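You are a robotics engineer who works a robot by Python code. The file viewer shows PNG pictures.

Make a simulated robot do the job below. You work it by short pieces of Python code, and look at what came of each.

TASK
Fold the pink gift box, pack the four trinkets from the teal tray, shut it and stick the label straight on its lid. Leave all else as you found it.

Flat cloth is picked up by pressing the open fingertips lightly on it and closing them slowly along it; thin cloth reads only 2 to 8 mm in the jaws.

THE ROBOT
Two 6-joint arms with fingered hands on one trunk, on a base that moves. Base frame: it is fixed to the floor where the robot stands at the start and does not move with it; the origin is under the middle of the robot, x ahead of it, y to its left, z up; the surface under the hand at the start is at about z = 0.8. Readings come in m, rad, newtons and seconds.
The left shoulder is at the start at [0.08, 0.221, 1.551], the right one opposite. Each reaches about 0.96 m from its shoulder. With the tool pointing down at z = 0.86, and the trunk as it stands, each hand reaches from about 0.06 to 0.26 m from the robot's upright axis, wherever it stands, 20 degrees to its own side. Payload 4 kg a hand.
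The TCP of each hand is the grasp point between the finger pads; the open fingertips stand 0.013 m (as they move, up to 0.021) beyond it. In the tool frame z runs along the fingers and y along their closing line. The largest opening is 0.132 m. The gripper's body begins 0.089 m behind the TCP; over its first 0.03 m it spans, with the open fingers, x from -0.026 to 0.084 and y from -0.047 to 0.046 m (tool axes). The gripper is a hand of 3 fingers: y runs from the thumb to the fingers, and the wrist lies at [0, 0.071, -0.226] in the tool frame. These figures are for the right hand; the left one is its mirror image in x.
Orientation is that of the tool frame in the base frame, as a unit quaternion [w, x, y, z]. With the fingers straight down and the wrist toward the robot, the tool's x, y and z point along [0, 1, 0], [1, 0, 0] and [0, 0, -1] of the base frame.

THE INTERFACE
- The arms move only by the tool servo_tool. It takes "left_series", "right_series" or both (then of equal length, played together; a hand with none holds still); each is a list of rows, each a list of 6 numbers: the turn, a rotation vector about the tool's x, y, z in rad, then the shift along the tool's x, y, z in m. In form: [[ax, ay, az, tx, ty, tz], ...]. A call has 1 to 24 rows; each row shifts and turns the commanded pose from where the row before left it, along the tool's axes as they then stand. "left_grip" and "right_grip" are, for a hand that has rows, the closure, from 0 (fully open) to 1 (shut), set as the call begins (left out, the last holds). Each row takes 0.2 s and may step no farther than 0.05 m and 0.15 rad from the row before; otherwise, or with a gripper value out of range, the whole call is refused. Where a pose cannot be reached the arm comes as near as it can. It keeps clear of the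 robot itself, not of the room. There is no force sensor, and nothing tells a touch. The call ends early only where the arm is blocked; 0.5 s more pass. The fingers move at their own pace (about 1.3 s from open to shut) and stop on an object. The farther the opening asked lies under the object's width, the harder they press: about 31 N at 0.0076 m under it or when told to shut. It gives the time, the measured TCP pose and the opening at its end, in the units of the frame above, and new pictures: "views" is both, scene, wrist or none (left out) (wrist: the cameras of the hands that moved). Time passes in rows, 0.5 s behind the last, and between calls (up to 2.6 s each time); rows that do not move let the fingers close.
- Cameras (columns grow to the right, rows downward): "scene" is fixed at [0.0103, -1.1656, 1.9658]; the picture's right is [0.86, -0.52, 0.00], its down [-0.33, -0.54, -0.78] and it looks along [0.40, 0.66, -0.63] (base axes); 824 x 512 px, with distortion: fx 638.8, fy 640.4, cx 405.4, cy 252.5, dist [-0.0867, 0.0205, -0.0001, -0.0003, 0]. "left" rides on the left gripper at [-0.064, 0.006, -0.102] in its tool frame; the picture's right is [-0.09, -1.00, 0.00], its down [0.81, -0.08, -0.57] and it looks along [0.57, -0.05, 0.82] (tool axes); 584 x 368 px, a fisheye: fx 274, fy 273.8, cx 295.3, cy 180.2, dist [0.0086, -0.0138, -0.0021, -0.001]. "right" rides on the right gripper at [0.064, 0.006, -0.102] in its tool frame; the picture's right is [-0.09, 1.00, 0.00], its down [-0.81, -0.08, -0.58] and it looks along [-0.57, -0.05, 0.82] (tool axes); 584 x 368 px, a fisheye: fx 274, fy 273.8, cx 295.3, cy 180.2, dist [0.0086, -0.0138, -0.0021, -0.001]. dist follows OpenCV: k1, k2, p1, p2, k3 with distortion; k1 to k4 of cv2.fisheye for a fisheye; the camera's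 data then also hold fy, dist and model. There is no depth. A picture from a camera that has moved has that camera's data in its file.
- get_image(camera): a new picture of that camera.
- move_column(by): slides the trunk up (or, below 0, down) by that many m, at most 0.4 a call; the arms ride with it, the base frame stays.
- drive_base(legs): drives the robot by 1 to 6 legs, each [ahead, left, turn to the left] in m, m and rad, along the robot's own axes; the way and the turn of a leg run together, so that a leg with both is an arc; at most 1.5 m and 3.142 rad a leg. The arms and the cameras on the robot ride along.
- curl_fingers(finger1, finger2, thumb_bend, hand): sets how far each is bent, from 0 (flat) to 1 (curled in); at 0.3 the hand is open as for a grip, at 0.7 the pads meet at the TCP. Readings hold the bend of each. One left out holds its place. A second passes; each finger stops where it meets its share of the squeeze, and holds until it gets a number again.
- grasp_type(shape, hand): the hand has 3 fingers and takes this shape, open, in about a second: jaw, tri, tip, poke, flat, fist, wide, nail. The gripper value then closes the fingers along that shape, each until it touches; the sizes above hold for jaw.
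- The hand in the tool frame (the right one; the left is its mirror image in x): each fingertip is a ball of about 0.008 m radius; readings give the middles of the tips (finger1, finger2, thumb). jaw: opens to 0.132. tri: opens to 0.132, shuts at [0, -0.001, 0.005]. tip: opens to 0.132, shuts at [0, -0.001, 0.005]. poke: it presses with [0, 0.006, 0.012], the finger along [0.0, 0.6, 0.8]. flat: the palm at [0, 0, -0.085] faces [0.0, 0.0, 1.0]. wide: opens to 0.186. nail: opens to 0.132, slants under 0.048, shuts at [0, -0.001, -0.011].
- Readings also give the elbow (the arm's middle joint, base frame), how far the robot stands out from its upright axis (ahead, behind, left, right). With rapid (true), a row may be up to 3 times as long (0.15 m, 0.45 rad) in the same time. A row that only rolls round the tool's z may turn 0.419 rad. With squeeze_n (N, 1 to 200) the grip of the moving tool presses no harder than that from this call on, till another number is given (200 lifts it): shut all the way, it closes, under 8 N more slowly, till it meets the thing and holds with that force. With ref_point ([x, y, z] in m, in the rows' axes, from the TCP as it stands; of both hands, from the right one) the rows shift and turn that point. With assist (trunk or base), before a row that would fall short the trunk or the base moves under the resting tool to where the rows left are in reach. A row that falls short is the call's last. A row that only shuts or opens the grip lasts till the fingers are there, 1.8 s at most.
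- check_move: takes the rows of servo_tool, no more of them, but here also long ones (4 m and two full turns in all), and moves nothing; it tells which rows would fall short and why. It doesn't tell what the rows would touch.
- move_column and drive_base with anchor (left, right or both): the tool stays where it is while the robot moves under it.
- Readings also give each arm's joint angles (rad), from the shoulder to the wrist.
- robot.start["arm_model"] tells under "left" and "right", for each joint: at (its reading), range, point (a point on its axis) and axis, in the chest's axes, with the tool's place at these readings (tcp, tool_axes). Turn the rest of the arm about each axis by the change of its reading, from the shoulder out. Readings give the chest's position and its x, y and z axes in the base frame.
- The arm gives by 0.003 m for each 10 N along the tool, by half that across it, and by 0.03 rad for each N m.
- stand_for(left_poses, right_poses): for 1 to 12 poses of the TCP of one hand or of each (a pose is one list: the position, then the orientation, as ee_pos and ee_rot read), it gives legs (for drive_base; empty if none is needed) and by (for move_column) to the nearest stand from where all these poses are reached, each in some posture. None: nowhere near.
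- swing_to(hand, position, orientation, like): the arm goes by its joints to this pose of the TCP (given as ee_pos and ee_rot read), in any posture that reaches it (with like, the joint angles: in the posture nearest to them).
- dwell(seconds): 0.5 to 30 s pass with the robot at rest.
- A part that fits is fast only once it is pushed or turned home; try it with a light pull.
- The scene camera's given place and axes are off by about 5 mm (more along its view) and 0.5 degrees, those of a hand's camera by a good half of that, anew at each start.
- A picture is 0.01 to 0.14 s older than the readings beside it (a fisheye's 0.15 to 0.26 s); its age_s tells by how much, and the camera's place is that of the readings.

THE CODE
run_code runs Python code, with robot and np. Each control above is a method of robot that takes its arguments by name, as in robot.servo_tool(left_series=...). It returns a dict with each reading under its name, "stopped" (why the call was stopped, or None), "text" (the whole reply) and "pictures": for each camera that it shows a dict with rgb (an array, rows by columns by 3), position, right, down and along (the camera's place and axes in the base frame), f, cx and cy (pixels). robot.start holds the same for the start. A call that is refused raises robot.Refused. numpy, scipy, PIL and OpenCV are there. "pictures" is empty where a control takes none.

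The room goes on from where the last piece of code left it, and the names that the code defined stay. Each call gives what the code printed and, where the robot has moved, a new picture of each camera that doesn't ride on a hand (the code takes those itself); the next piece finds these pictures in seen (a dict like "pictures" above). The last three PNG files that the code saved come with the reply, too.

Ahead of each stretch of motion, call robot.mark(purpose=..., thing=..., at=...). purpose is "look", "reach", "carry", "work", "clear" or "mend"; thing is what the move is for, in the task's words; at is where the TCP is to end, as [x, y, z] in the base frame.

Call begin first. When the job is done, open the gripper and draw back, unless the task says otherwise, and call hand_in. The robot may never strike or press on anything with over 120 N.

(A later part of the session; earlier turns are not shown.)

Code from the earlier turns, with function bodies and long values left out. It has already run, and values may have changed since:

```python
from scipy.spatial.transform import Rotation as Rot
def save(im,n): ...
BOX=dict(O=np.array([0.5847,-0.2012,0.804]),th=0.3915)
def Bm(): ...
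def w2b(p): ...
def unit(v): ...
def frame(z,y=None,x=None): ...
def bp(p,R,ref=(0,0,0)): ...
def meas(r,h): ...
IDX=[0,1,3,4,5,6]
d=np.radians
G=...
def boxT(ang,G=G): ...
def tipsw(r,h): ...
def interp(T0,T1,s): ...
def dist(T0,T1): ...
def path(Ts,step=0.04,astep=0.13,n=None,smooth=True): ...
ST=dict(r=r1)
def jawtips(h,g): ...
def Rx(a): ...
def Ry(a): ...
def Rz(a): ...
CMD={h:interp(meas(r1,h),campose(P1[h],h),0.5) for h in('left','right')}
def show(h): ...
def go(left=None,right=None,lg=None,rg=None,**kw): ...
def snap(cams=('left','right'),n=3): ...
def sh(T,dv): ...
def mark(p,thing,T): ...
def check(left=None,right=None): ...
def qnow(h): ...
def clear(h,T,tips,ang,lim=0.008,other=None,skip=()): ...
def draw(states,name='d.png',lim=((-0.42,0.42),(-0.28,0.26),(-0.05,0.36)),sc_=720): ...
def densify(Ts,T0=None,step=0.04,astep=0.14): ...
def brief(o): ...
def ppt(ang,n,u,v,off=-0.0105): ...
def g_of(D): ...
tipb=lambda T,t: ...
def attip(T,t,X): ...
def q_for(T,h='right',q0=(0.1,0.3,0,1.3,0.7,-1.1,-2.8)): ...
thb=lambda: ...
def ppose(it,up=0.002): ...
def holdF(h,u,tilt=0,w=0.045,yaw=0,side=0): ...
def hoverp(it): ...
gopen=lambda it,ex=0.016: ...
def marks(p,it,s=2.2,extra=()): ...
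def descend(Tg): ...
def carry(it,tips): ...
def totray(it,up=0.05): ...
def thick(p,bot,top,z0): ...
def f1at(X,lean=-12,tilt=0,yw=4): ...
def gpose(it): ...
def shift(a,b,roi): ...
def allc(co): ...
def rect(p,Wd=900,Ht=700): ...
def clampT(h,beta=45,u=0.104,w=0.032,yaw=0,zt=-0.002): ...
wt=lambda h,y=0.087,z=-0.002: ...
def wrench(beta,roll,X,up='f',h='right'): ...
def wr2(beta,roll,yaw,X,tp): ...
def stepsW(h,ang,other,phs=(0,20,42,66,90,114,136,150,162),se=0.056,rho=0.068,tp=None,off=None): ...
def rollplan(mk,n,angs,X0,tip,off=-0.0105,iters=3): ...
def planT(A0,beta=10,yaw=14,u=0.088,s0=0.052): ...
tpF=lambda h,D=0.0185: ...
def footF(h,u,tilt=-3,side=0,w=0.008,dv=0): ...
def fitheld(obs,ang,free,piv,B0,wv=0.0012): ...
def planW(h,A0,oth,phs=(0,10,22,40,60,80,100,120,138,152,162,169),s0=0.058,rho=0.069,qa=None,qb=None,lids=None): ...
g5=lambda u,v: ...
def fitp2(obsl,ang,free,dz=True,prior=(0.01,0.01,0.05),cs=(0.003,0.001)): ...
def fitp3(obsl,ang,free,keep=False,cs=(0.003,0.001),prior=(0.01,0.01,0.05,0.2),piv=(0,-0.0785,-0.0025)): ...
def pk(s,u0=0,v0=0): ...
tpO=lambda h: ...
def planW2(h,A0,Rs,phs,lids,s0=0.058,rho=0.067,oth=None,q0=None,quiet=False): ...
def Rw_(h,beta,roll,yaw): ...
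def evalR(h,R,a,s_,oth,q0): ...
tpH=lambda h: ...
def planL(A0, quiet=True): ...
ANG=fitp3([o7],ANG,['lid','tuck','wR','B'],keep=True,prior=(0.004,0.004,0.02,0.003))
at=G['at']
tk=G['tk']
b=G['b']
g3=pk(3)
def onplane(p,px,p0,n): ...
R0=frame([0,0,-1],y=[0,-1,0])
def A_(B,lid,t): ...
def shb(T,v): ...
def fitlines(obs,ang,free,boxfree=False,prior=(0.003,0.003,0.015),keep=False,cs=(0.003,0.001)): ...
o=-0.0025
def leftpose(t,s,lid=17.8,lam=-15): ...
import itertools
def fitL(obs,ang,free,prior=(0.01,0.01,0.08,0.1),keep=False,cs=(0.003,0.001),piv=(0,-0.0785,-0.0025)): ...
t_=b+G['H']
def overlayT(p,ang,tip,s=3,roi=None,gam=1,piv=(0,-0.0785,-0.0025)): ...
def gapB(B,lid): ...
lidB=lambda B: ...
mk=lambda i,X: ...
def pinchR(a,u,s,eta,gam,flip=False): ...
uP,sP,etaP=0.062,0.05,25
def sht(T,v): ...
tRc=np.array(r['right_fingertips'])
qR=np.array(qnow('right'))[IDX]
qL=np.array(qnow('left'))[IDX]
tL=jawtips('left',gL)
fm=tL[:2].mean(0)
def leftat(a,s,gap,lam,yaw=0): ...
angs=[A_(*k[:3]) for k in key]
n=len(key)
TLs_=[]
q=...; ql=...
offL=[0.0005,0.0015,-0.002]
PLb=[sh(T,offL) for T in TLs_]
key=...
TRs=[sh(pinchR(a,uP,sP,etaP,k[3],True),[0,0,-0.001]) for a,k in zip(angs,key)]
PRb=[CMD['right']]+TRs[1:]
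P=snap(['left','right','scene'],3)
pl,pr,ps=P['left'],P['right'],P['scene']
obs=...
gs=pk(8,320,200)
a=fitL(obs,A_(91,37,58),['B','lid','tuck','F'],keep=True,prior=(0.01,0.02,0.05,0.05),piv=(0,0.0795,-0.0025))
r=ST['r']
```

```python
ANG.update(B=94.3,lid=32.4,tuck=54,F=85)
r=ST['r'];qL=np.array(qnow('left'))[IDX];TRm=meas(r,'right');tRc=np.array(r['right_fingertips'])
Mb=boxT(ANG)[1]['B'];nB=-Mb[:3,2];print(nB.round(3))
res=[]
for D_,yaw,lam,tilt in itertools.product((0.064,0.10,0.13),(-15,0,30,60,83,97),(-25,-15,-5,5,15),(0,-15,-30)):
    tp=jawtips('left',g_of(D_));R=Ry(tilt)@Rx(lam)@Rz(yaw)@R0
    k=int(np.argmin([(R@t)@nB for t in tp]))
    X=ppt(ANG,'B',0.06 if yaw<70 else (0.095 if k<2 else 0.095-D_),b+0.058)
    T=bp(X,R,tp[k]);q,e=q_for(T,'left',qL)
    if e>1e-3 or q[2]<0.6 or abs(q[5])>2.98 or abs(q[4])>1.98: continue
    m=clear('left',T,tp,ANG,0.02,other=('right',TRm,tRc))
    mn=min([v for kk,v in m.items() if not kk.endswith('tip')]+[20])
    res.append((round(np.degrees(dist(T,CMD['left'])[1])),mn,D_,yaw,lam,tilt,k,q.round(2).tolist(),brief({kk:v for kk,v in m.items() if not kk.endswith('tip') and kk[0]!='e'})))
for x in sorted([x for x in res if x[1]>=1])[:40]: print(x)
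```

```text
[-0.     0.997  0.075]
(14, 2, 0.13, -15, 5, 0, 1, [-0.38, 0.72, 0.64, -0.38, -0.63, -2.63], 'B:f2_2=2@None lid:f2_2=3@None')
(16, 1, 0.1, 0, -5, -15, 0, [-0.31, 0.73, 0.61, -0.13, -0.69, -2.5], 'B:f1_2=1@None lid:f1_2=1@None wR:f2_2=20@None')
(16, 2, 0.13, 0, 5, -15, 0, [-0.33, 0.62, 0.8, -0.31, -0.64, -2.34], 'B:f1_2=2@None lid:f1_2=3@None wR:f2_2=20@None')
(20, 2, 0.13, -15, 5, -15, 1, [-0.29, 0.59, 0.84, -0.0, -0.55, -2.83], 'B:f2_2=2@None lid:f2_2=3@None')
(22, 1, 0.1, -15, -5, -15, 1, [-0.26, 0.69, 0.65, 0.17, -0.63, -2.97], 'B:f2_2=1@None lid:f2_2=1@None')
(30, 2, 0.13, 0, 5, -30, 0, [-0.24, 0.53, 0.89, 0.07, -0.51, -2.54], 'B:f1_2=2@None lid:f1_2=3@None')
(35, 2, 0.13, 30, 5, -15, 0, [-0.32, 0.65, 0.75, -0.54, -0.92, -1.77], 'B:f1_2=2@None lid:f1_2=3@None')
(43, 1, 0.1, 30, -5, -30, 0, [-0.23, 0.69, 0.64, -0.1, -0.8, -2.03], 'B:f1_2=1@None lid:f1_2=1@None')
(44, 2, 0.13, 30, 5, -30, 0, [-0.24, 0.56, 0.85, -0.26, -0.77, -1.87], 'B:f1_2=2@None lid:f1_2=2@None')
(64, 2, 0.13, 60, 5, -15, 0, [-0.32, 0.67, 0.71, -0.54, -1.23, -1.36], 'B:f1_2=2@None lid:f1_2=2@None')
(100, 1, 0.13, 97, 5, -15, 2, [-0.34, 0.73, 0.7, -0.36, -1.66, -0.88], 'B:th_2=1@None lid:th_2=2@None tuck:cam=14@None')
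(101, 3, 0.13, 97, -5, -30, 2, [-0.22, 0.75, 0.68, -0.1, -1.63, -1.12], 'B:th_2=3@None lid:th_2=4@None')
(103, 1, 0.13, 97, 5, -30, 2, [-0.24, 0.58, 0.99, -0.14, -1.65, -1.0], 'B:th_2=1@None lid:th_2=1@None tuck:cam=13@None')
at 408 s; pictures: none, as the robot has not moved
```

```python
tLo=jawtips('left',0);fo=tLo[:2].mean(0)
RS=Ry(-18)@Rx(7)@R0
XS=ppt(ANG,'B',0.060,b+0.056,-0.0105-0.001);TS=bp(XS,RS,fo);print(XS.round(4),q_for(TS,'left',qL)[0].round(2),brief(clear('left',TS,tLo,ANG,0.02,other=('right',TRm,tRc))))
C0=CMD['left']
V1=sh(C0,[0.0,0.022,0.018]);V2=attip(interp(C0,TS,0.4),fo,[0.018,0.0,0.218]);V3=attip(interp(C0,TS,0.75),fo,[0.042,0.066,0.135]);V4=sh(TS,[0,0.012,0.022]);V5=sh(TS,[0,0.007,0.0])
PS=path([C0,V1,V2,V3,V4],step=0.04)+[V5,interp(V5,TS,0.6),TS]
q=qL
for i,T in enumerate(PS):
    q,e=q_for(T,'left',q);print(i,tipb(T,fo).round(3),q.round(2),brief(clear('left',T,tLo,ANG,0.02,other=('right',TRm,tRc))))
check(left=PS)
draw([(ANG,[('left',TS,tLo),('right',TRm,tRc)])],lim=((-0.2,0.32),(-0.34,0.3),(-0.05,0.4)),sc_=1000)
```

```text
[0.06   0.0846 0.0567] [-0.29  0.59  0.83 -0.27 -0.57 -2.37] B:f1_tip=3@None lid:f2_2=6@None
0 [-0.005 -0.076  0.225] [-0.43  0.29  1.83 -0.37 -1.5  -2.63] clear
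1 [ 0.005 -0.04   0.222] [-0.39  0.35  1.74 -0.32 -1.42 -2.62] clear
2 [ 0.016 -0.005  0.219] [-0.36  0.41  1.63 -0.28 -1.33 -2.6 ] lid:f1_tip=19@None tuck:f1_tip=19@None
3 [0.025 0.02  0.206] [-0.33  0.45  1.53 -0.26 -1.24 -2.57] clear
4 [0.033 0.042 0.175] [-0.32  0.47  1.39 -0.24 -1.1  -2.54] clear
5 [0.041 0.062 0.141] [-0.3   0.5   1.23 -0.23 -0.95 -2.5 ] clear
6 [0.049 0.081 0.11 ] [-0.29  0.55  1.07 -0.22 -0.79 -2.46] lid:f1_tip=19@None
7 [0.06  0.097 0.079] [-0.28  0.61  0.85 -0.24 -0.62 -2.41] B:f1_tip=17@None lid:f1_tip=17@None
8 [0.06  0.092 0.057] [-0.28  0.62  0.78 -0.27 -0.55 -2.37] B:f1_tip=10@None lid:f2_2=13@None
9 [0.06  0.087 0.057] [-0.29  0.6   0.81 -0.27 -0.57 -2.37] B:f1_2=6@None lid:f2_2=8@None
10 [0.06  0.085 0.057] [-0.29  0.59  0.83 -0.27 -0.57 -2.37] B:f1_tip=3@None lid:f2_2=6@None
every row is in reach
left fingertips at the last pose, as now bent (base frame): [[0.732, -0.193, 0.866], [0.738, -0.216, 0.872], [0.795, -0.182, 0.878]]
at 408 s; pictures: scene, d.png
```

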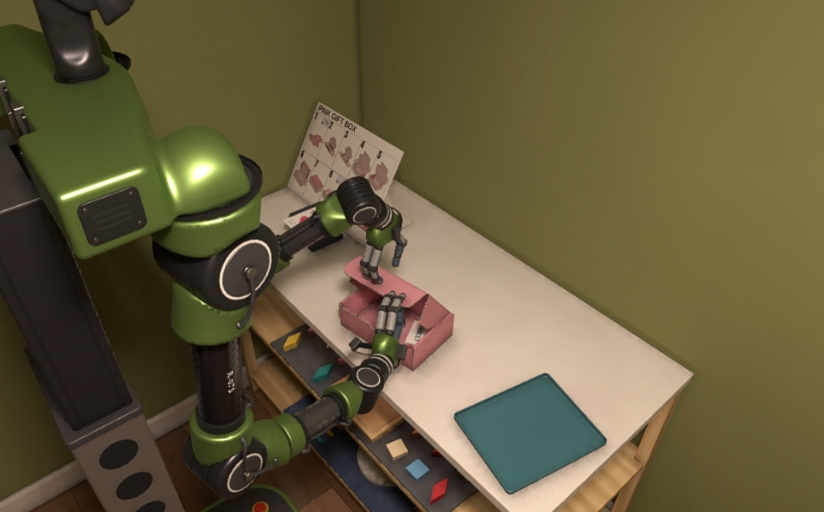

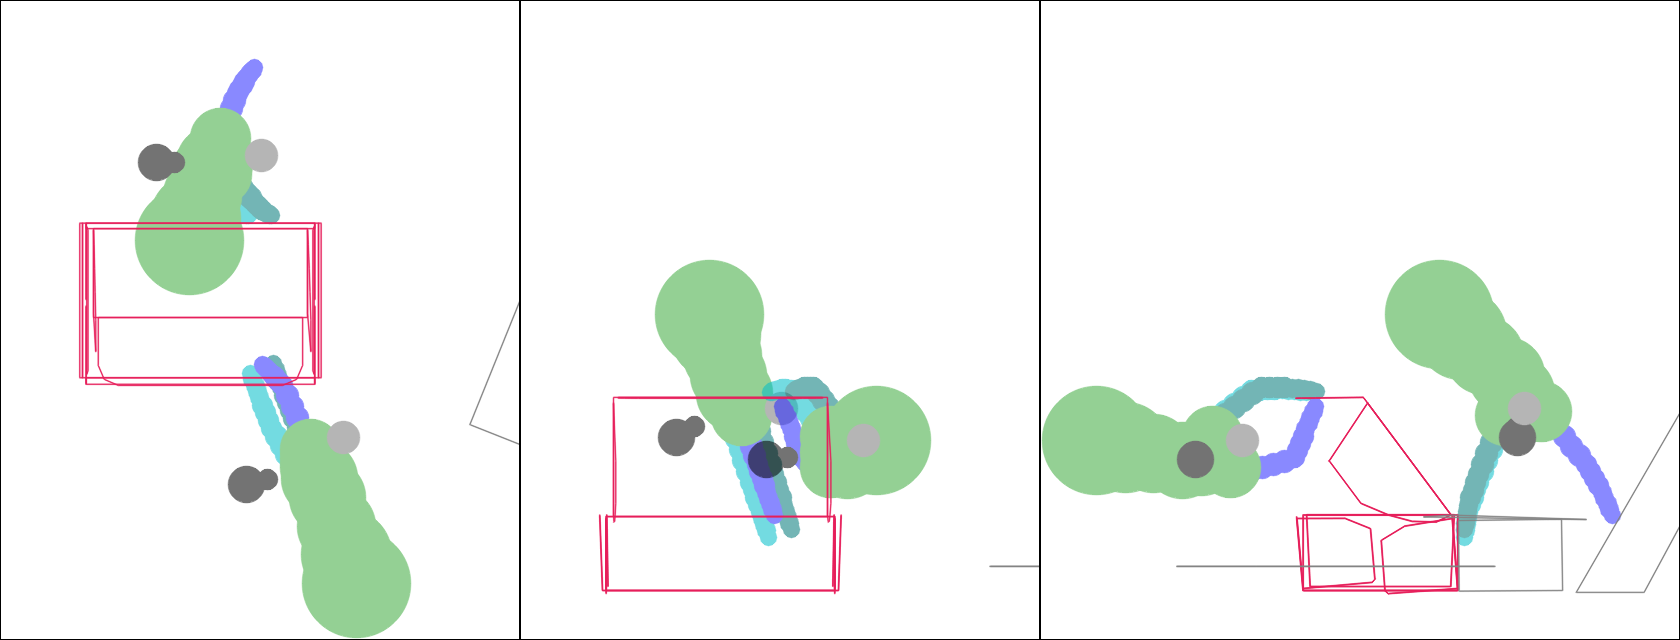

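```python
PS2=[sh(T,[0,0.0005,-0.001]) for T in PS]
mark('reach','back wall of the pink gift box',PS2[-1])
go(left=PS2,lg=0.0)
P=snap(['left','right','scene'],3)
save(overlayT(P['left'],ANG,0),'a.png');save(overlayT(P['scene'],ANG,0,8,(320,200,470,400)),'c.png');save(overlayT(P['right'],ANG,0),'b.png');show('right')
```

```text
left t 410.8 tcp [0.0557 0.1563 0.0714] err mm [ 0.  -1.6  2.4] deg [ 0.2 -0.  -0.3] gap 0.1316 q [-0.29  0.59  0.82 -0.27 -0.57 -2.37] 
   tips tool [[-12.5, 74.1, 5.4], [12.1, 74.0, 5.5], [0.0, -74.9, 4.2]] box [[48.0, 83.5, 53.6], [71.4, 83.5, 61.2], [54.5, 231.1, 76.3]]
right t 410.8 tcp [ 0.0638 -0.0683  0.1884] err mm [0.3 0.4 1. ] deg [-0.2  0.3  0.4] gap 0.0017 q [-0.21 -0.28  1.56  1.79 -0.3  -2.08] 
   tips tool [[11.9, 10.4, 5.7], [-11.7, 5.1, 4.9], [0.5, -6.0, 1.6]] box [[50.5, -73.1, 197.6], [72.4, -62.8, 197.4], [62.7, -64.3, 183.8]]
at 411 s; pictures: scene, a.png, c.png, b.png
```

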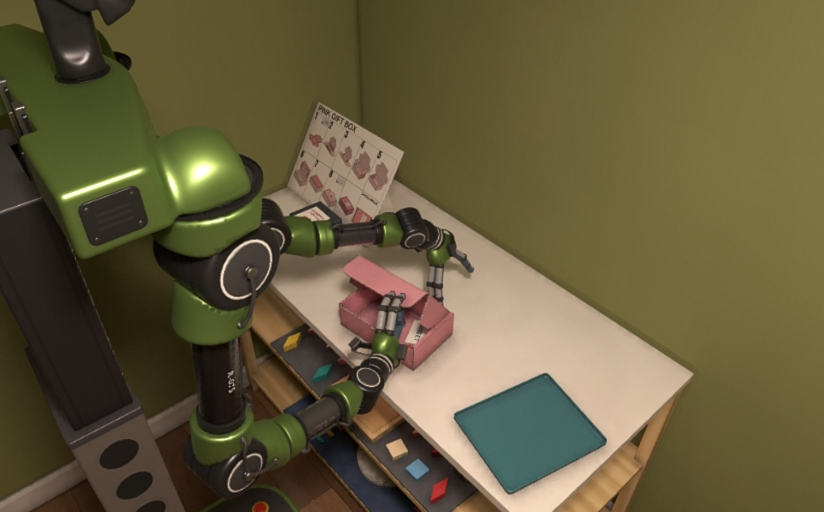

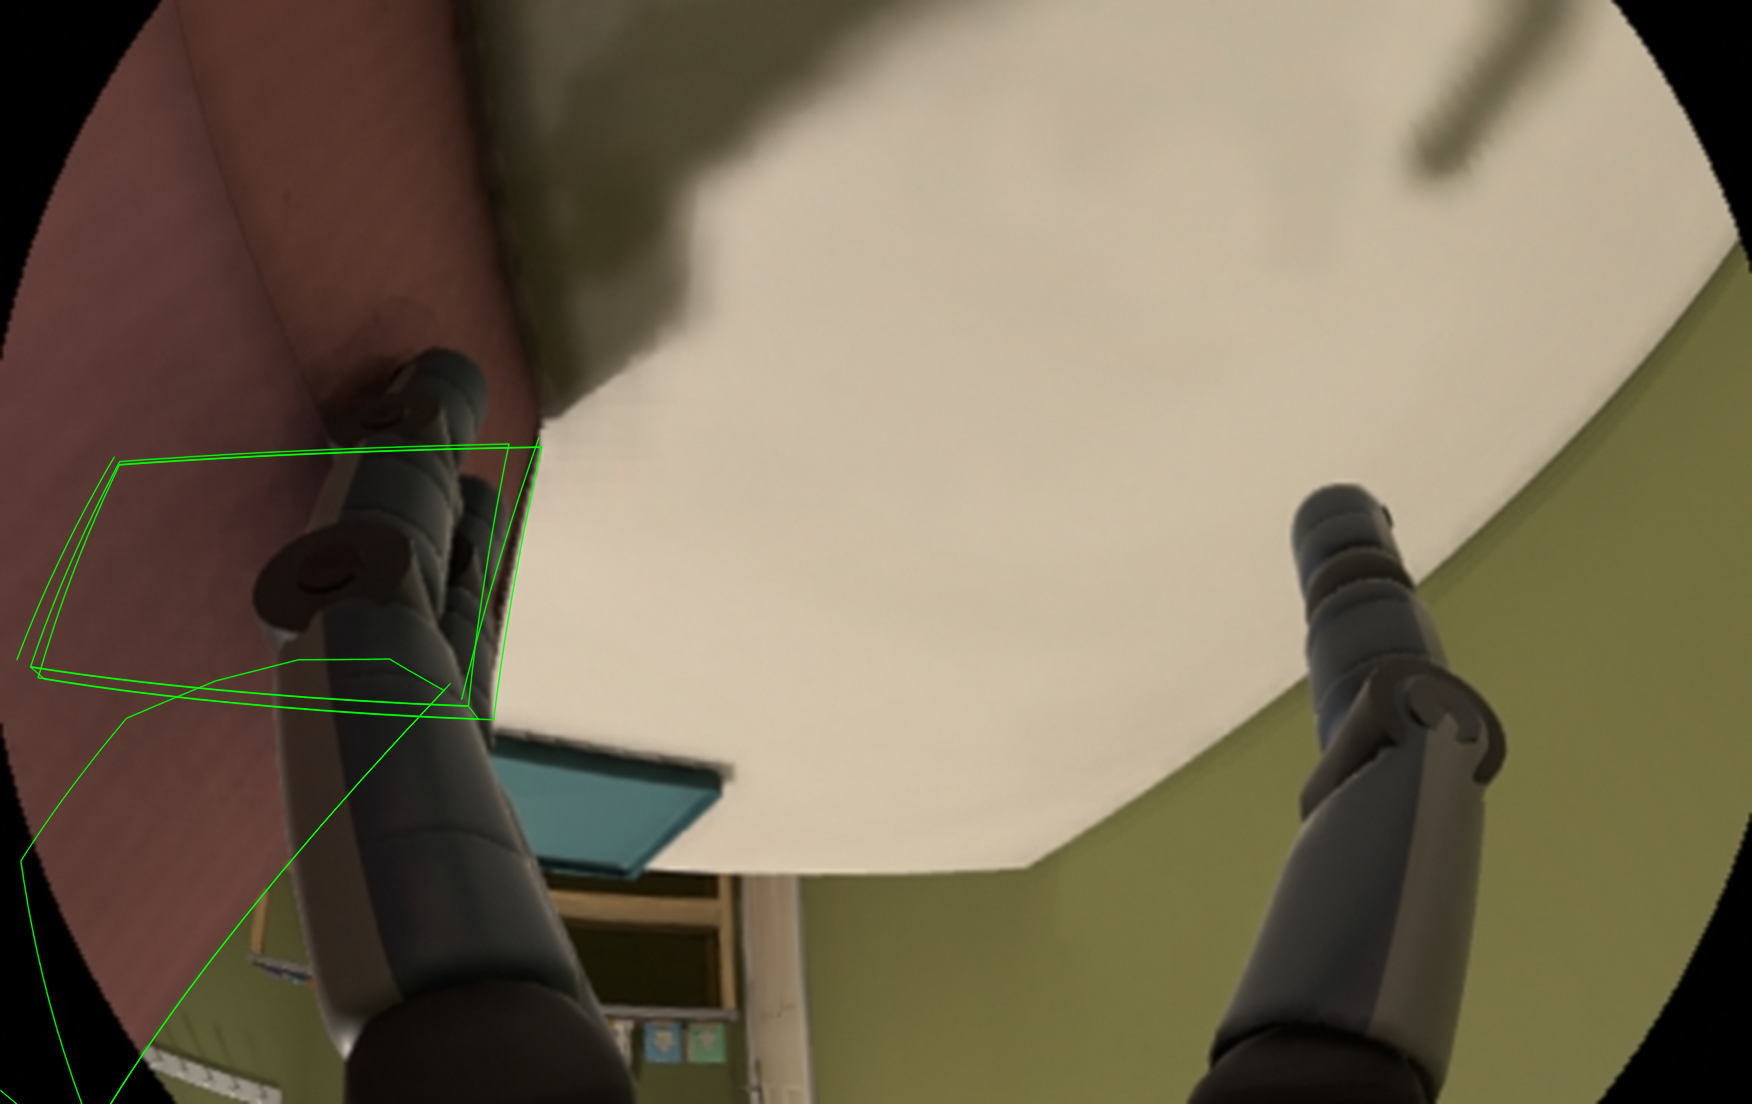

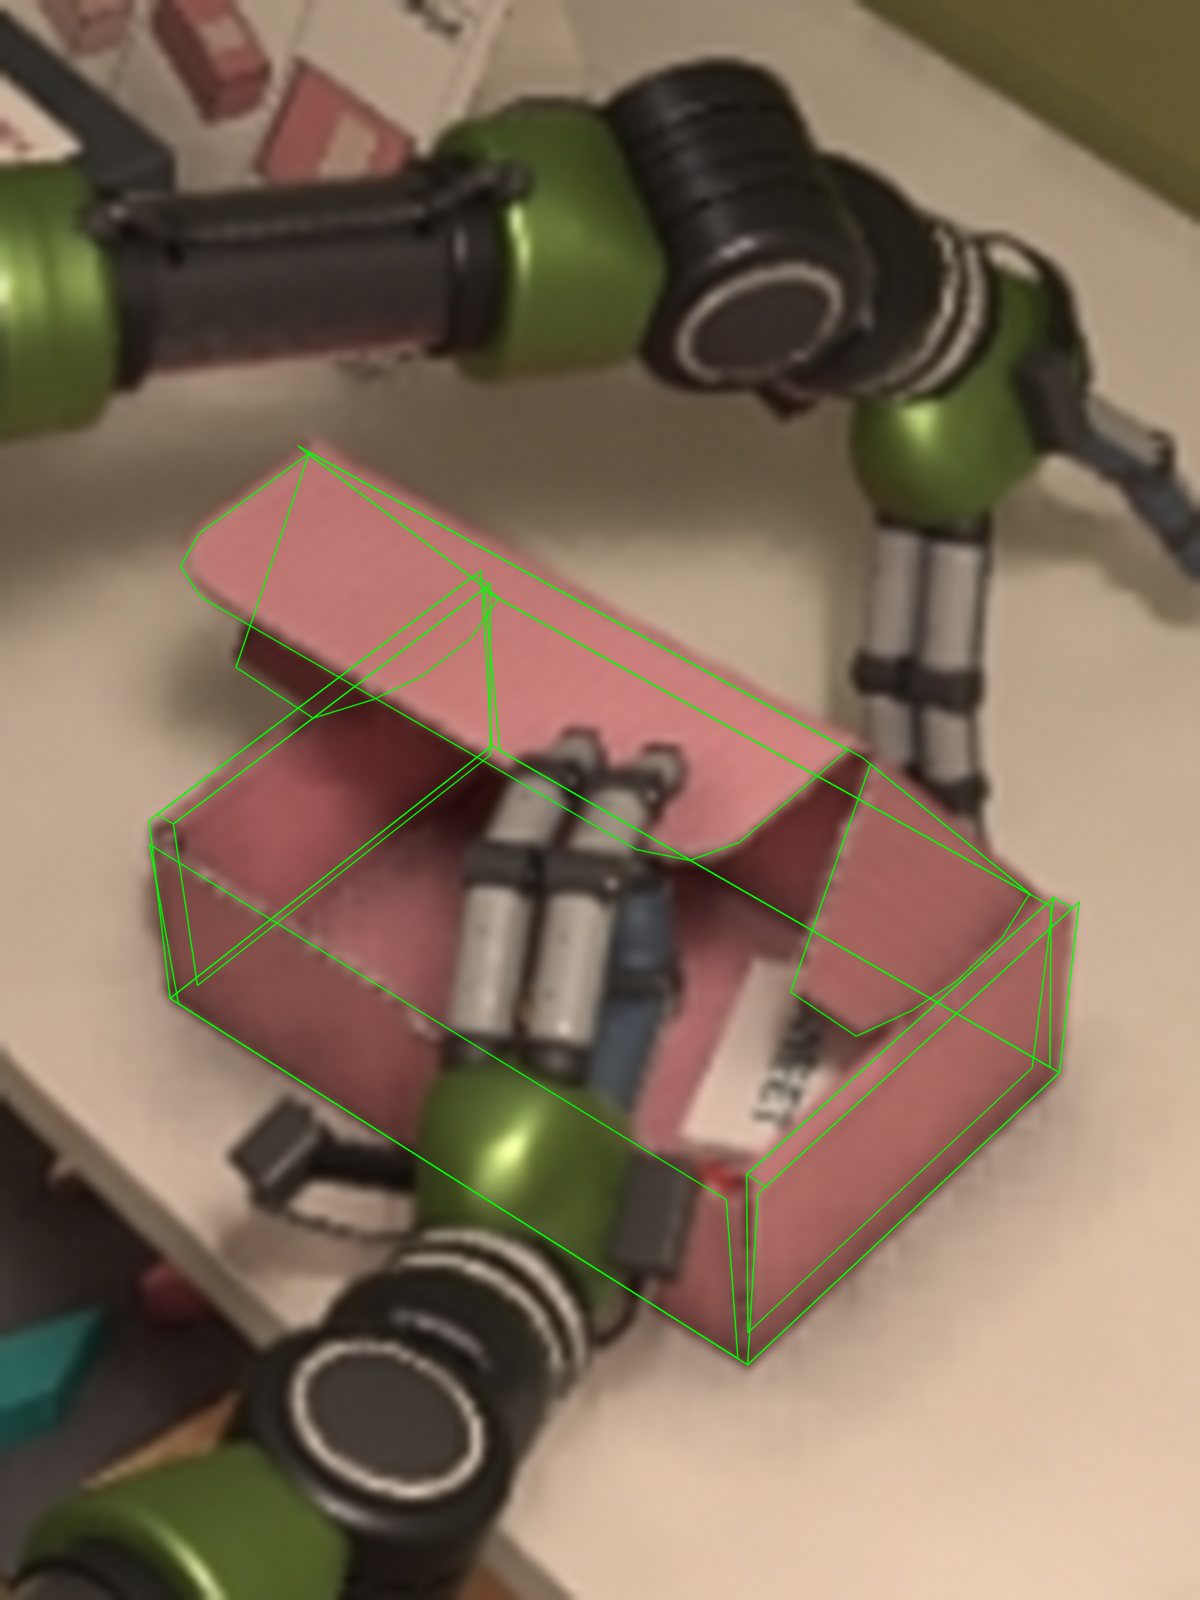

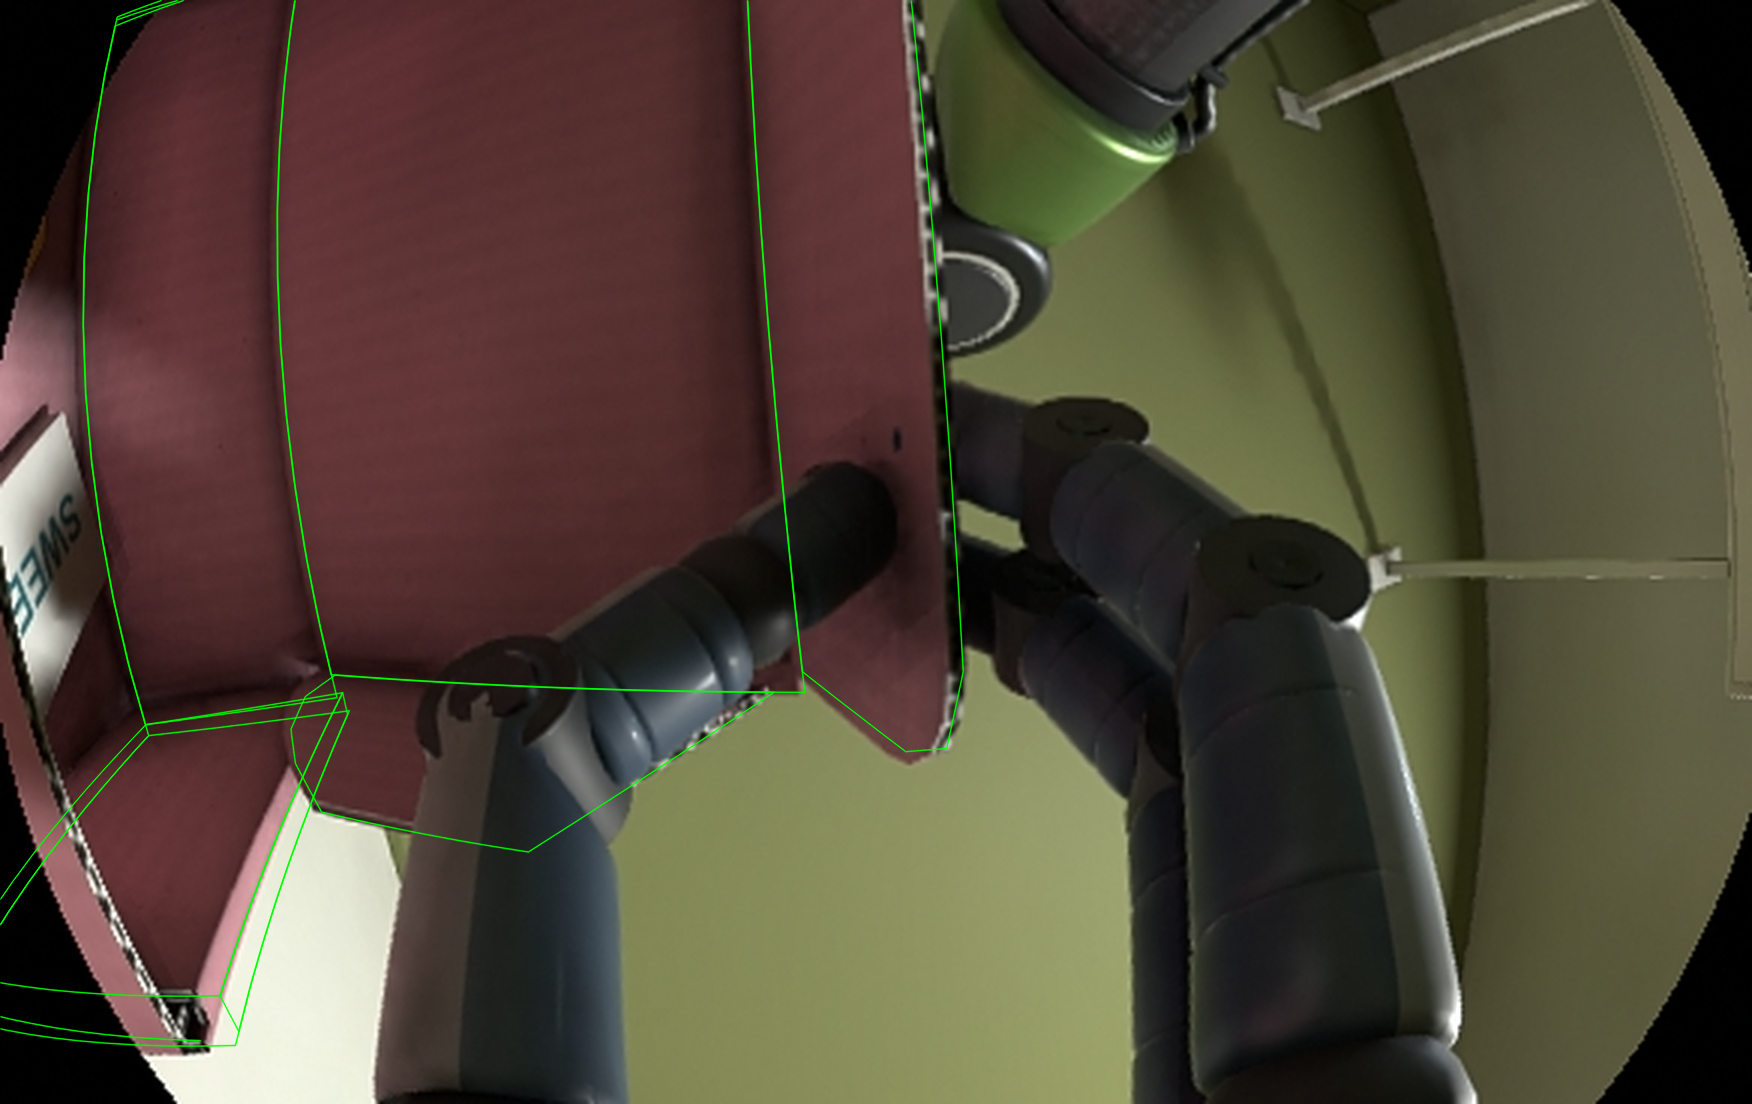

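```python
r=ST['r'];print(r['right_bend'],r['right_shape'])
tRc=np.array(r['right_fingertips']);TRm=meas(r,'right');ctr=0.5*(tRc[:2].mean(0)+tRc[2])
Xt=(np.linalg.inv(boxT(ANG)[1]['tuck'])@np.r_[tipb(TRm,ctr),1]);print('pinch in tuck',Xt.round(4))
Rb0=Bm().T@CMD['right'][:3,:3];eR=TRm[:3,3]-CMD['right'][:3,3]
key1=[(94.3,32.4,60,0),(94.3,32.2,66,0),(94.3,32,72,-0.5),(94.3,31.7,78,-1),(94.3,31.4,84,-2),(94.3,31,90,-3)]
P1=[]
for B_,l,t,dg in key1:
    a=A_(B_,l,t);T=bp((boxT(a)[1]['tuck']@Xt)[:3],Rx(dg)@Rb0,ctr);T[:3,3]-=eR;P1.append(T)
    print((l,t),w2b(T[:3,3]).round(4),q_for(T,'right',np.array(qnow('right'))[IDX])[0].round(2),brief(clear('right',T,tRc,a,0.025,skip=('tuck',))))
def Rflip(th,eta): return Rx(th-90)@frame([-np.sin(d(eta)),np.cos(d(eta)),0],y=[0,0,1])
print(np.degrees(Rot.from_matrix(Rflip(117.5,25).T@Rb0).as_rotvec()).round(1))
def plan2(key,tips,uv0,lift=0.0012,off=-0.0105):
    angs=[A_(*k[:3]) for k in key];Rs=[]
    for i,(k,a) in enumerate(zip(key,angs)):
        R=Rflip(k[3],k[4]);N=-boxT(a)[1]['tuck'][:3,2];l=R@(tips[1]-tips[0]);want=lift*min(1,i/1.5) if i else None
        if want is not None:
            axx=unit(np.cross(l,N));R=Rot.from_rotvec(axx*(np.arcsin(want/np.linalg.norm(l))-np.arcsin(l@N/np.linalg.norm(l)))).as_matrix()@R
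        Rs.append(R)
    Ts,uv=rollplan(lambda i,X:bp(X,Rs[i],tips[0]),'tuck',angs,uv0,tips[0],off)
    return Ts,uv,angs
tR2=np.array([[.012,.007,.005],[-.012,.007,.005],[0,-.042,.004]])
key2=[(94.3,31,90,114.5,25),(94.3,31.5,94,108,22),(94.3,32.5,98,101,18),(94.3,33.5,101,94,14),(94.3,35,104,87,10),(94.3,36.5,106,80,6),(94.3,38.5,108,73,3),(94.3,41,108,66,0),(94.3,44,108,60,0),(94.3,48,108,56,0),(94.3,52.5,108,54,0),(94.3,57,108,54,0),(94.3,61.5,108,54,0),(94.3,66,108,54,0),(94.3,68,108,54,0)]
T2,uv,an2=plan2(key2,tR2,(0.051,0.3495));q=np.array(qnow('right'))[IDX]
for k,T,a,u_ in zip(key2,T2,an2,uv):
    q,e=q_for(T,'right',q);tip=(boxT(a)[1]['tuck']@np.r_[0,tk,-.0025,1])[:3]
    m=clear('right',T,tR2,a,0.015,other=('left',meas(r,'left'),tLo));m={kk:v for kk,v in m.items() if kk not in('tuck:f1_tip','tuck:f2_tip','tuck:f1_2','tuck:f2_2')}
    print(k[1:],'s %.3f u %.3f'%(u_[1]-.3,u_[0]),'f1',tipb(T,tR2[0]).round(3),'tip',tip[1:].round(3),q.round(2),brief(m))
draw([(an2[i],[('left',meas(r,'left'),tLo),('right',T2[i],tR2)]) for i in(0,7,13)],lim=((-0.15,0.25),(-0.3,0.3),(-0.03,0.36)),sc_=1000)
```

```text
[0.69, 0.71, 0.74] jaw
pinch in tuck [0.0621 0.3491 0.0018 1.    ]
(32.4, 60) [ 0.0635 -0.0683  0.1823] [-0.21 -0.27  1.53  1.84 -0.3  -2.13] clear
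(32.2, 66) [ 0.0635 -0.0668  0.1777] [-0.21 -0.27  1.51  1.88 -0.31 -2.17] clear
(32, 72) [ 0.0635 -0.0649  0.1733] [-0.21 -0.26  1.5   1.87 -0.3  -2.16] clear
(31.7, 78) [ 0.0635 -0.0624  0.1693] [-0.21 -0.25  1.48  1.86 -0.3  -2.15] clear
(31.4, 84) [ 0.0635 -0.0595  0.1655] [-0.21 -0.24  1.48  1.8  -0.3  -2.09] F:th_0=22@None
(31, 90) [ 0.0635 -0.0559  0.1622] [-0.21 -0.24  1.48  1.74 -0.3  -2.02] F:th_0=19@None
[-1.6 -1.1 -1.4]
(31, 90, 114.5, 25) s 0.049 u 0.051 f1 [ 0.051 -0.061  0.175] tip [-0.071  0.158] [-0.19 -0.25  1.53  1.49 -0.33 -1.77] F:th_0=14@None
(31.5, 94, 108, 22) s 0.048 u 0.050 f1 [ 0.05  -0.059  0.171] tip [-0.069  0.153] [-0.33 -0.3   1.62  0.15 -0.13 -0.42] F:th_1=14@None
(32.5, 98, 101, 18) s 0.047 u 0.049 f1 [ 0.049 -0.058  0.167] tip [-0.067  0.147] [-0.45 -0.32  1.7  -0.6  -0.36  0.43] clear
(33.5, 101, 94, 14) s 0.045 u 0.049 f1 [ 0.049 -0.057  0.164] tip [-0.066  0.142] [-0.54 -0.31  1.77 -0.57 -0.61  0.51] clear
(35, 104, 87, 10) s 0.044 u 0.048 f1 [ 0.048 -0.057  0.16 ] tip [-0.065  0.136] [-0.58 -0.29  1.83 -0.47 -0.82  0.53] tuck:th_tip=14@None
(36.5, 106, 80, 6) s 0.042 u 0.048 f1 [ 0.048 -0.057  0.157] tip [-0.065  0.131] [-0.59 -0.27  1.88 -0.37 -1.    0.5 ] tuck:th_tip=12@None
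(38.5, 108, 73, 3) s 0.041 u 0.048 f1 [ 0.048 -0.058  0.153] tip [-0.065  0.125] [-0.57 -0.24  1.92 -0.27 -1.17  0.46] tuck:th_tip=13@None
(41, 108, 66, 0) s 0.039 u 0.048 f1 [ 0.048 -0.061  0.148] tip [-0.067  0.119] [-0.55 -0.2   1.94 -0.2  -1.33  0.41] tuck:th_tip=15@None
(44, 108, 60, 0) s 0.038 u 0.048 f1 [ 0.048 -0.064  0.142] tip [-0.069  0.112] [-0.54 -0.16  1.94 -0.15 -1.46  0.39] clear
(48, 108, 56, 0) s 0.037 u 0.048 f1 [ 0.048 -0.068  0.134] tip [-0.071  0.102] [-0.53 -0.14  1.93 -0.11 -1.54  0.37] clear
(52.5, 108, 54, 0) s 0.036 u 0.048 f1 [ 0.048 -0.072  0.123] tip [-0.073  0.09 ] [-0.52 -0.14  1.91 -0.1  -1.55  0.37] F:th_tip=13@None
(57, 108, 54, 0) s 0.035 u 0.048 f1 [ 0.048 -0.075  0.112] tip [-0.074  0.079] [-0.52 -0.15  1.89 -0.09 -1.52  0.38] F:th_tip=14@None
(61.5, 108, 54, 0) s 0.035 u 0.048 f1 [ 0.048 -0.078  0.101] tip [-0.074  0.068] [-0.52 -0.16  1.87 -0.09 -1.49  0.38] clear
(66, 108, 54, 0) s 0.034 u 0.048 f1 [ 0.048 -0.08   0.09 ] tip [-0.073  0.056] [-0.52 -0.16  1.84 -0.09 -1.45  0.39] F:f1_tip=9@None lid:f1_1=13@None tuck:f1_1=13@None
(68, 108, 54, 0) s 0.034 u 0.048 f1 [ 0.048 -0.08   0.085] tip [-0.072  0.051] [-0.52 -0.16  1.83 -0.09 -1.44  0.39] F:f1_tip=4@None lid:f1_1=12@None tuck:f1_1=12@None
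at 411 s; pictures: d.png
```

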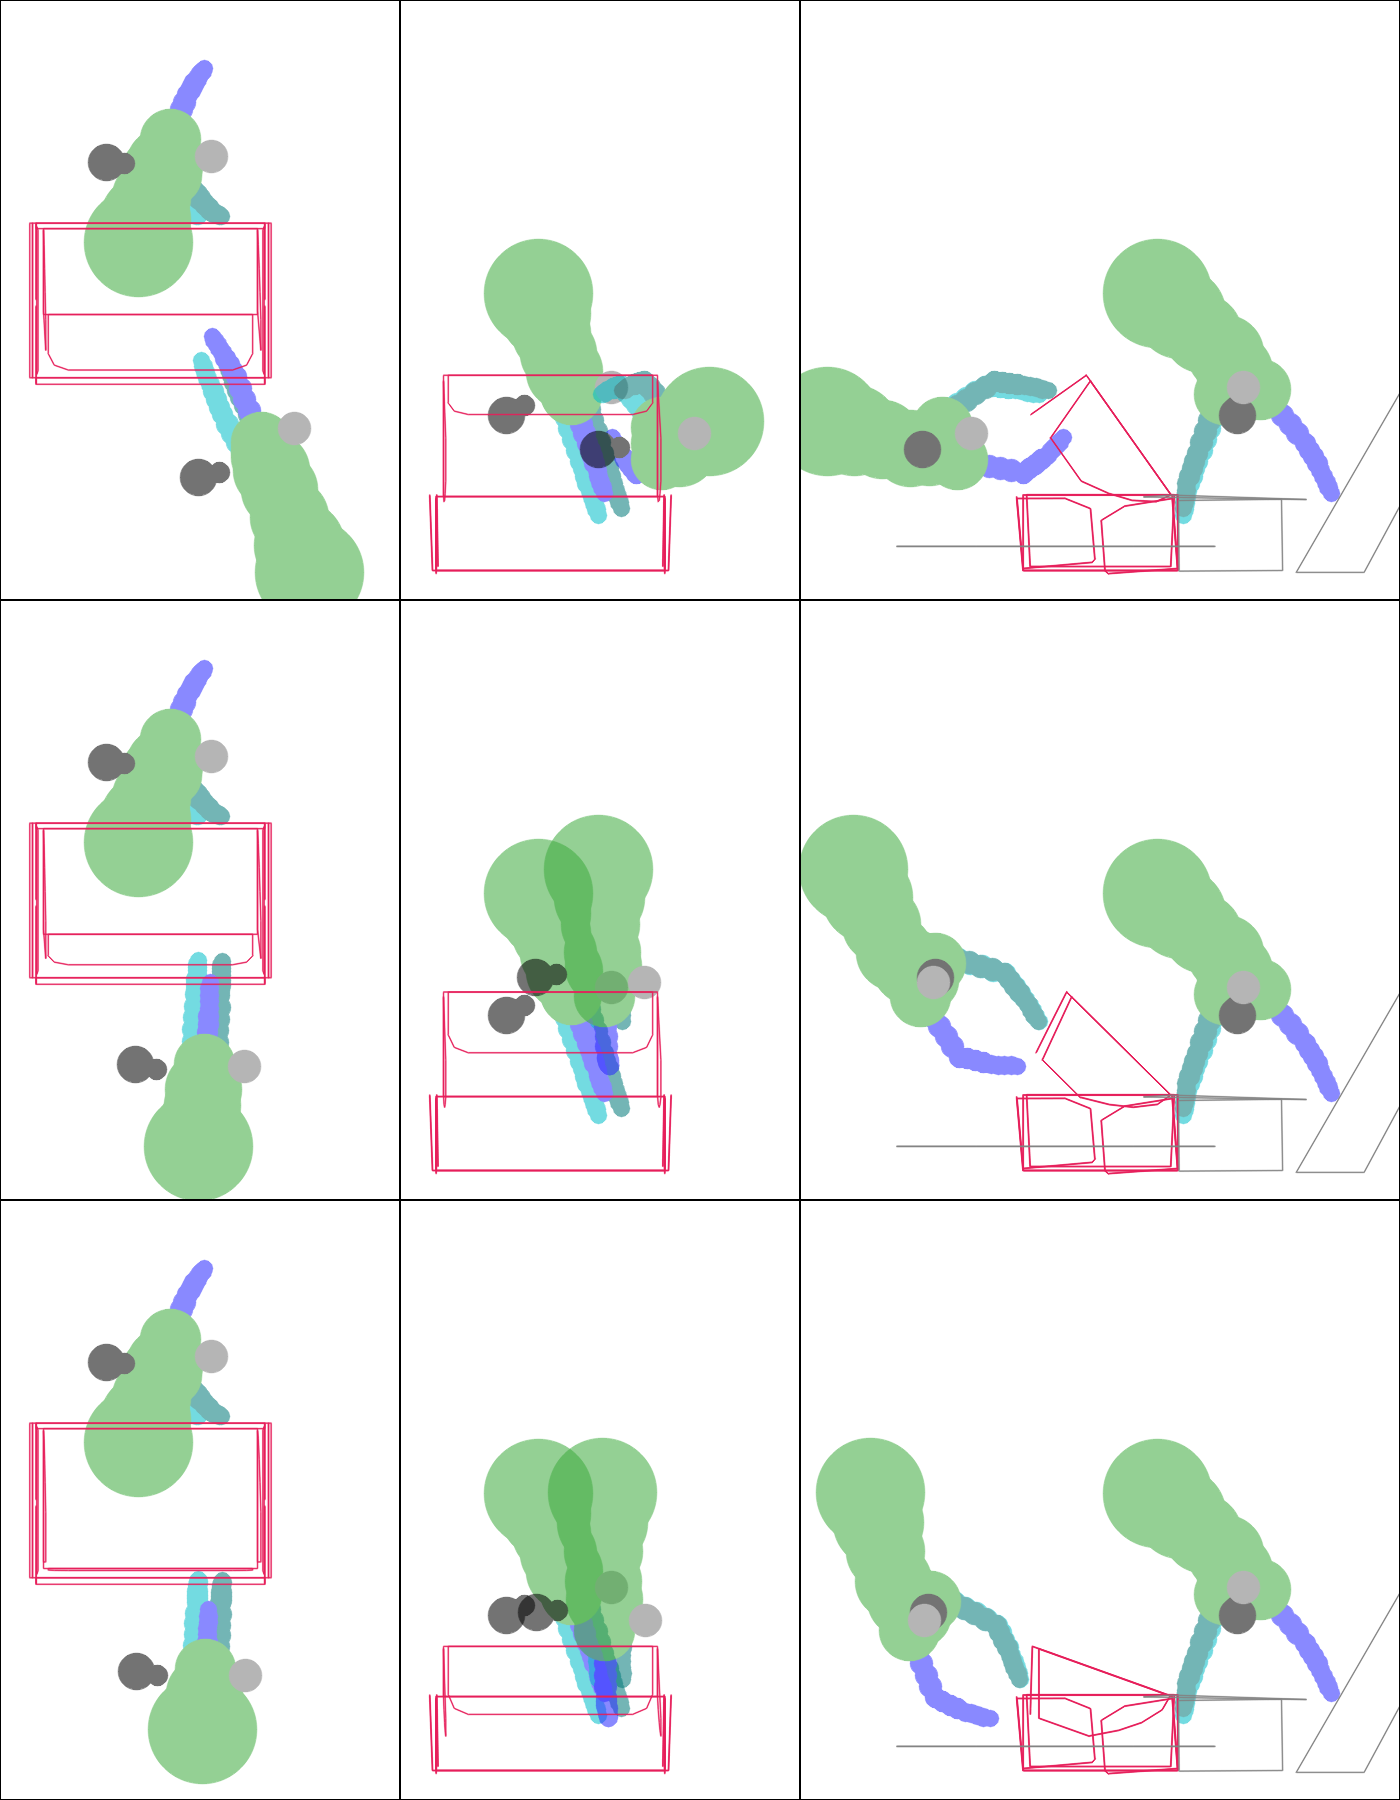

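```python
key1=[(94.3,32.4,60,-1.5),(94.3,32.2,66,-3.5),(94.3,32,71,-6),(94.3,31.7,76,-8.5),(94.3,31.4,81,-11),(94.3,31,86,-13.5)]
P1=[];q=np.array(qnow('right'))[IDX]
for B_,l,t,dg in key1:
    a=A_(B_,l,t);T=bp((boxT(a)[1]['tuck']@Xt)[:3],Rx(dg)@Rb0,ctr);T[:3,3]-=eR;P1.append(T);q=q_for(T,'right',q)[0]
    print((l,t),w2b(T[:3,3]).round(4),q.round(2),brief(clear('right',T,tRc,a,0.025,skip=('tuck',))))
key2=[(94.3,31,86,102.5,26),(94.3,31.3,89,98.5,26),(94.3,31.8,93,94,24.5),(94.3,32.5,97,89,21.5),(94.3,33.5,100,84,17.5),(94.3,35,103,79,13),(94.3,36.5,106,74,8.5),(94.3,38.5,108,69,4),(94.3,41,108,64,0),(94.3,44,108,59.5,0),(94.3,48,108,56,0),(94.3,52.5,108,54,0),(94.3,57,108,54,0),(94.3,61.5,108,54,0),(94.3,66,108,54,0),(94.3,68,108,54,0)]
T2,uv,an2=plan2(key2,tR2,(0.051,0.3485));Tp=P1[-1]
for k,T,a,u_ in zip(key2,T2,an2,uv):
    q,e=q_for(T,'right',q);tip=(boxT(a)[1]['tuck']@np.r_[0,tk,-.0025,1])[:3]
    m=clear('right',T,tR2,a,0.015,other=('left',meas(r,'left'),tLo));m={kk:v for kk,v in m.items() if kk not in('tuck:f1_tip','tuck:f2_tip','tuck:f1_2','tuck:f2_2')}
    print(k[1:],'s %.3f u %.3f'%(u_[1]-.3,u_[0]),'f1',tipb(T,tR2[0]).round(3),'tip',tip[1:].round(3),q.round(2),np.round(dist(Tp,T),3),brief(m));Tp=T
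```

```text
(32.4, 60) [ 0.0635 -0.0683  0.1823] [-0.21 -0.28  1.56  1.7  -0.29 -1.98] clear
(32.2, 66) [ 0.0635 -0.067   0.1778] [-0.21 -0.29  1.57  1.56 -0.29 -1.83] clear
(32, 71) [ 0.0635 -0.0654  0.1743] [-0.21 -0.29  1.59  1.36 -0.3  -1.62] clear
(31.7, 76) [ 0.0635 -0.0634  0.1711] [-0.21 -0.29  1.61  1.17 -0.32 -1.42] clear
(31.4, 81) [ 0.0635 -0.0611  0.1681] [-0.21 -0.29  1.63  1.01 -0.35 -1.25] clear
(31, 86) [ 0.0635 -0.0583  0.1654] [-0.21 -0.29  1.65  0.87 -0.39 -1.11] clear
(31, 86, 102.5, 26) s 0.048 u 0.051 f1 [ 0.051 -0.061  0.179] tip [-0.073  0.162] [-0.17 -0.29  1.72  0.78 -0.52 -1.01] [0.007 0.072] clear
(31.3, 89, 98.5, 26) s 0.048 u 0.049 f1 [ 0.049 -0.06   0.176] tip [-0.072  0.158] [-0.3  -0.33  1.77  0.13 -0.4  -0.45] [0.001 0.209] clear
(31.8, 93, 94, 24.5) s 0.047 u 0.049 f1 [ 0.049 -0.059  0.172] tip [-0.07   0.153] [-0.39 -0.33  1.8  -0.23 -0.5  -0.03] [0.003 0.112] clear
(32.5, 97, 89, 21.5) s 0.046 u 0.048 f1 [ 0.048 -0.058  0.169] tip [-0.068  0.148] [-0.48 -0.32  1.84 -0.39 -0.68  0.22] [0.004 0.138] clear
(33.5, 100, 84, 17.5) s 0.044 u 0.048 f1 [ 0.048 -0.057  0.165] tip [-0.067  0.143] [-0.54 -0.3   1.87 -0.4  -0.87  0.35] [0.004 0.142] tuck:th_2=14@None
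(35, 103, 79, 13) s 0.043 u 0.048 f1 [ 0.048 -0.057  0.161] tip [-0.066  0.137] [-0.57 -0.27  1.9  -0.36 -1.03  0.42] [0.005 0.135] tuck:th_tip=12@None
(36.5, 106, 74, 8.5) s 0.042 u 0.048 f1 [ 0.048 -0.057  0.157] tip [-0.065  0.131] [-0.58 -0.24  1.92 -0.3  -1.16  0.43] [0.004 0.117] tuck:th_tip=12@None
(38.5, 108, 69, 4) s 0.040 u 0.048 f1 [ 0.048 -0.058  0.153] tip [-0.065  0.125] [-0.56 -0.21  1.93 -0.23 -1.27  0.42] [0.005 0.099] tuck:th_tip=14@None
(41, 108, 64, 0) s 0.039 u 0.048 f1 [ 0.048 -0.061  0.148] tip [-0.067  0.119] [-0.55 -0.18  1.94 -0.18 -1.38  0.4 ] [0.005 0.089] clear
(44, 108, 59.5, 0) s 0.038 u 0.048 f1 [ 0.048 -0.064  0.142] tip [-0.069  0.112] [-0.54 -0.16  1.94 -0.14 -1.48  0.38] [0.007 0.079] clear
(48, 108, 56, 0) s 0.037 u 0.048 f1 [ 0.048 -0.068  0.133] tip [-0.071  0.102] [-0.53 -0.14  1.93 -0.11 -1.54  0.38] [0.009 0.061] clear
(52.5, 108, 54, 0) s 0.036 u 0.048 f1 [ 0.048 -0.072  0.123] tip [-0.073  0.09 ] [-0.52 -0.14  1.91 -0.1  -1.55  0.37] [0.011 0.035] F:th_tip=13@None
(57, 108, 54, 0) s 0.036 u 0.048 f1 [ 0.048 -0.075  0.112] tip [-0.074  0.079] [-0.53 -0.15  1.89 -0.09 -1.52  0.38] [0.011 0.004] F:th_tip=14@None
(61.5, 108, 54, 0) s 0.035 u 0.048 f1 [ 0.048 -0.078  0.101] tip [-0.074  0.068] [-0.53 -0.16  1.87 -0.09 -1.49  0.39] [0.011 0.004] clear
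(66, 108, 54, 0) s 0.034 u 0.048 f1 [ 0.048 -0.08   0.09 ] tip [-0.073  0.056] [-0.53 -0.16  1.84 -0.09 -1.45  0.39] [0.011 0.004] F:f2_tip=8@None lid:f1_1=13@None tuck:f1_1=13@None
(68, 108, 54, 0) s 0.034 u 0.048 f1 [ 0.048 -0.08   0.085] tip [-0.072  0.051] [-0.53 -0.16  1.82 -0.09 -1.44  0.39] [0.005 0.002] F:f2_tip=3@None lid:f1_1=12@None tuck:f1_1=12@None
at 411 s; pictures: none, as the robot has not moved
```

```python
check(right=P1)
mark('work','tuck flap of the pink gift box',P1[-1])
go(right=P1,squeeze_n=22)
P=snap(['left','right','scene'],3);a=A_(*key1[-1][:3])
save(overlayT(P['left'],a,0,2),'a.png');save(overlayT(P['scene'],a,0,8,(320,200,470,400)),'c.png');save(overlayT(P['right'],a,0),'b.png');show('left');print(ST['r']['right_bend'])
```

```text
every row is in reach
right fingertips at the last pose, as now bent (base frame): [[0.556, -0.253, 0.982], [0.572, -0.271, 0.98], [0.565, -0.263, 0.967]]
right t 412.7 tcp [ 0.0613 -0.0579  0.169 ] err mm [-2.2  0.3  3.6] deg [0.4 0.  0. ] gap 0.001 q [-0.21 -0.29  1.66  0.88 -0.37 -1.12] 
   tips tool [[12.2, 5.0, 2.4], [-11.7, 6.4, 4.0], [-0.2, -8.9, 4.0]] box [[49.1, -62.0, 172.9], [70.3, -51.7, 177.6], [59.9, -51.8, 161.5]]
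left t 412.7 tcp [0.0557 0.1564 0.0717] err mm [-0.  -1.5  2.7] deg [ 0.3 -0.2 -0.3] gap 0.1312 q [-0.29  0.6   0.82 -0.27 -0.57 -2.37] 
   tips tool [[-12.4, 72.7, 4.6], [11.5, 73.7, 6.0], [0.0, -74.9, 4.2]] box [[47.8, 84.9, 54.7], [70.9, 84.0, 60.7], [54.4, 231.2, 76.8]]
[0.72, 0.71, 0.7]
at 413 s; pictures: scene, a.png, c.png, b.png
```

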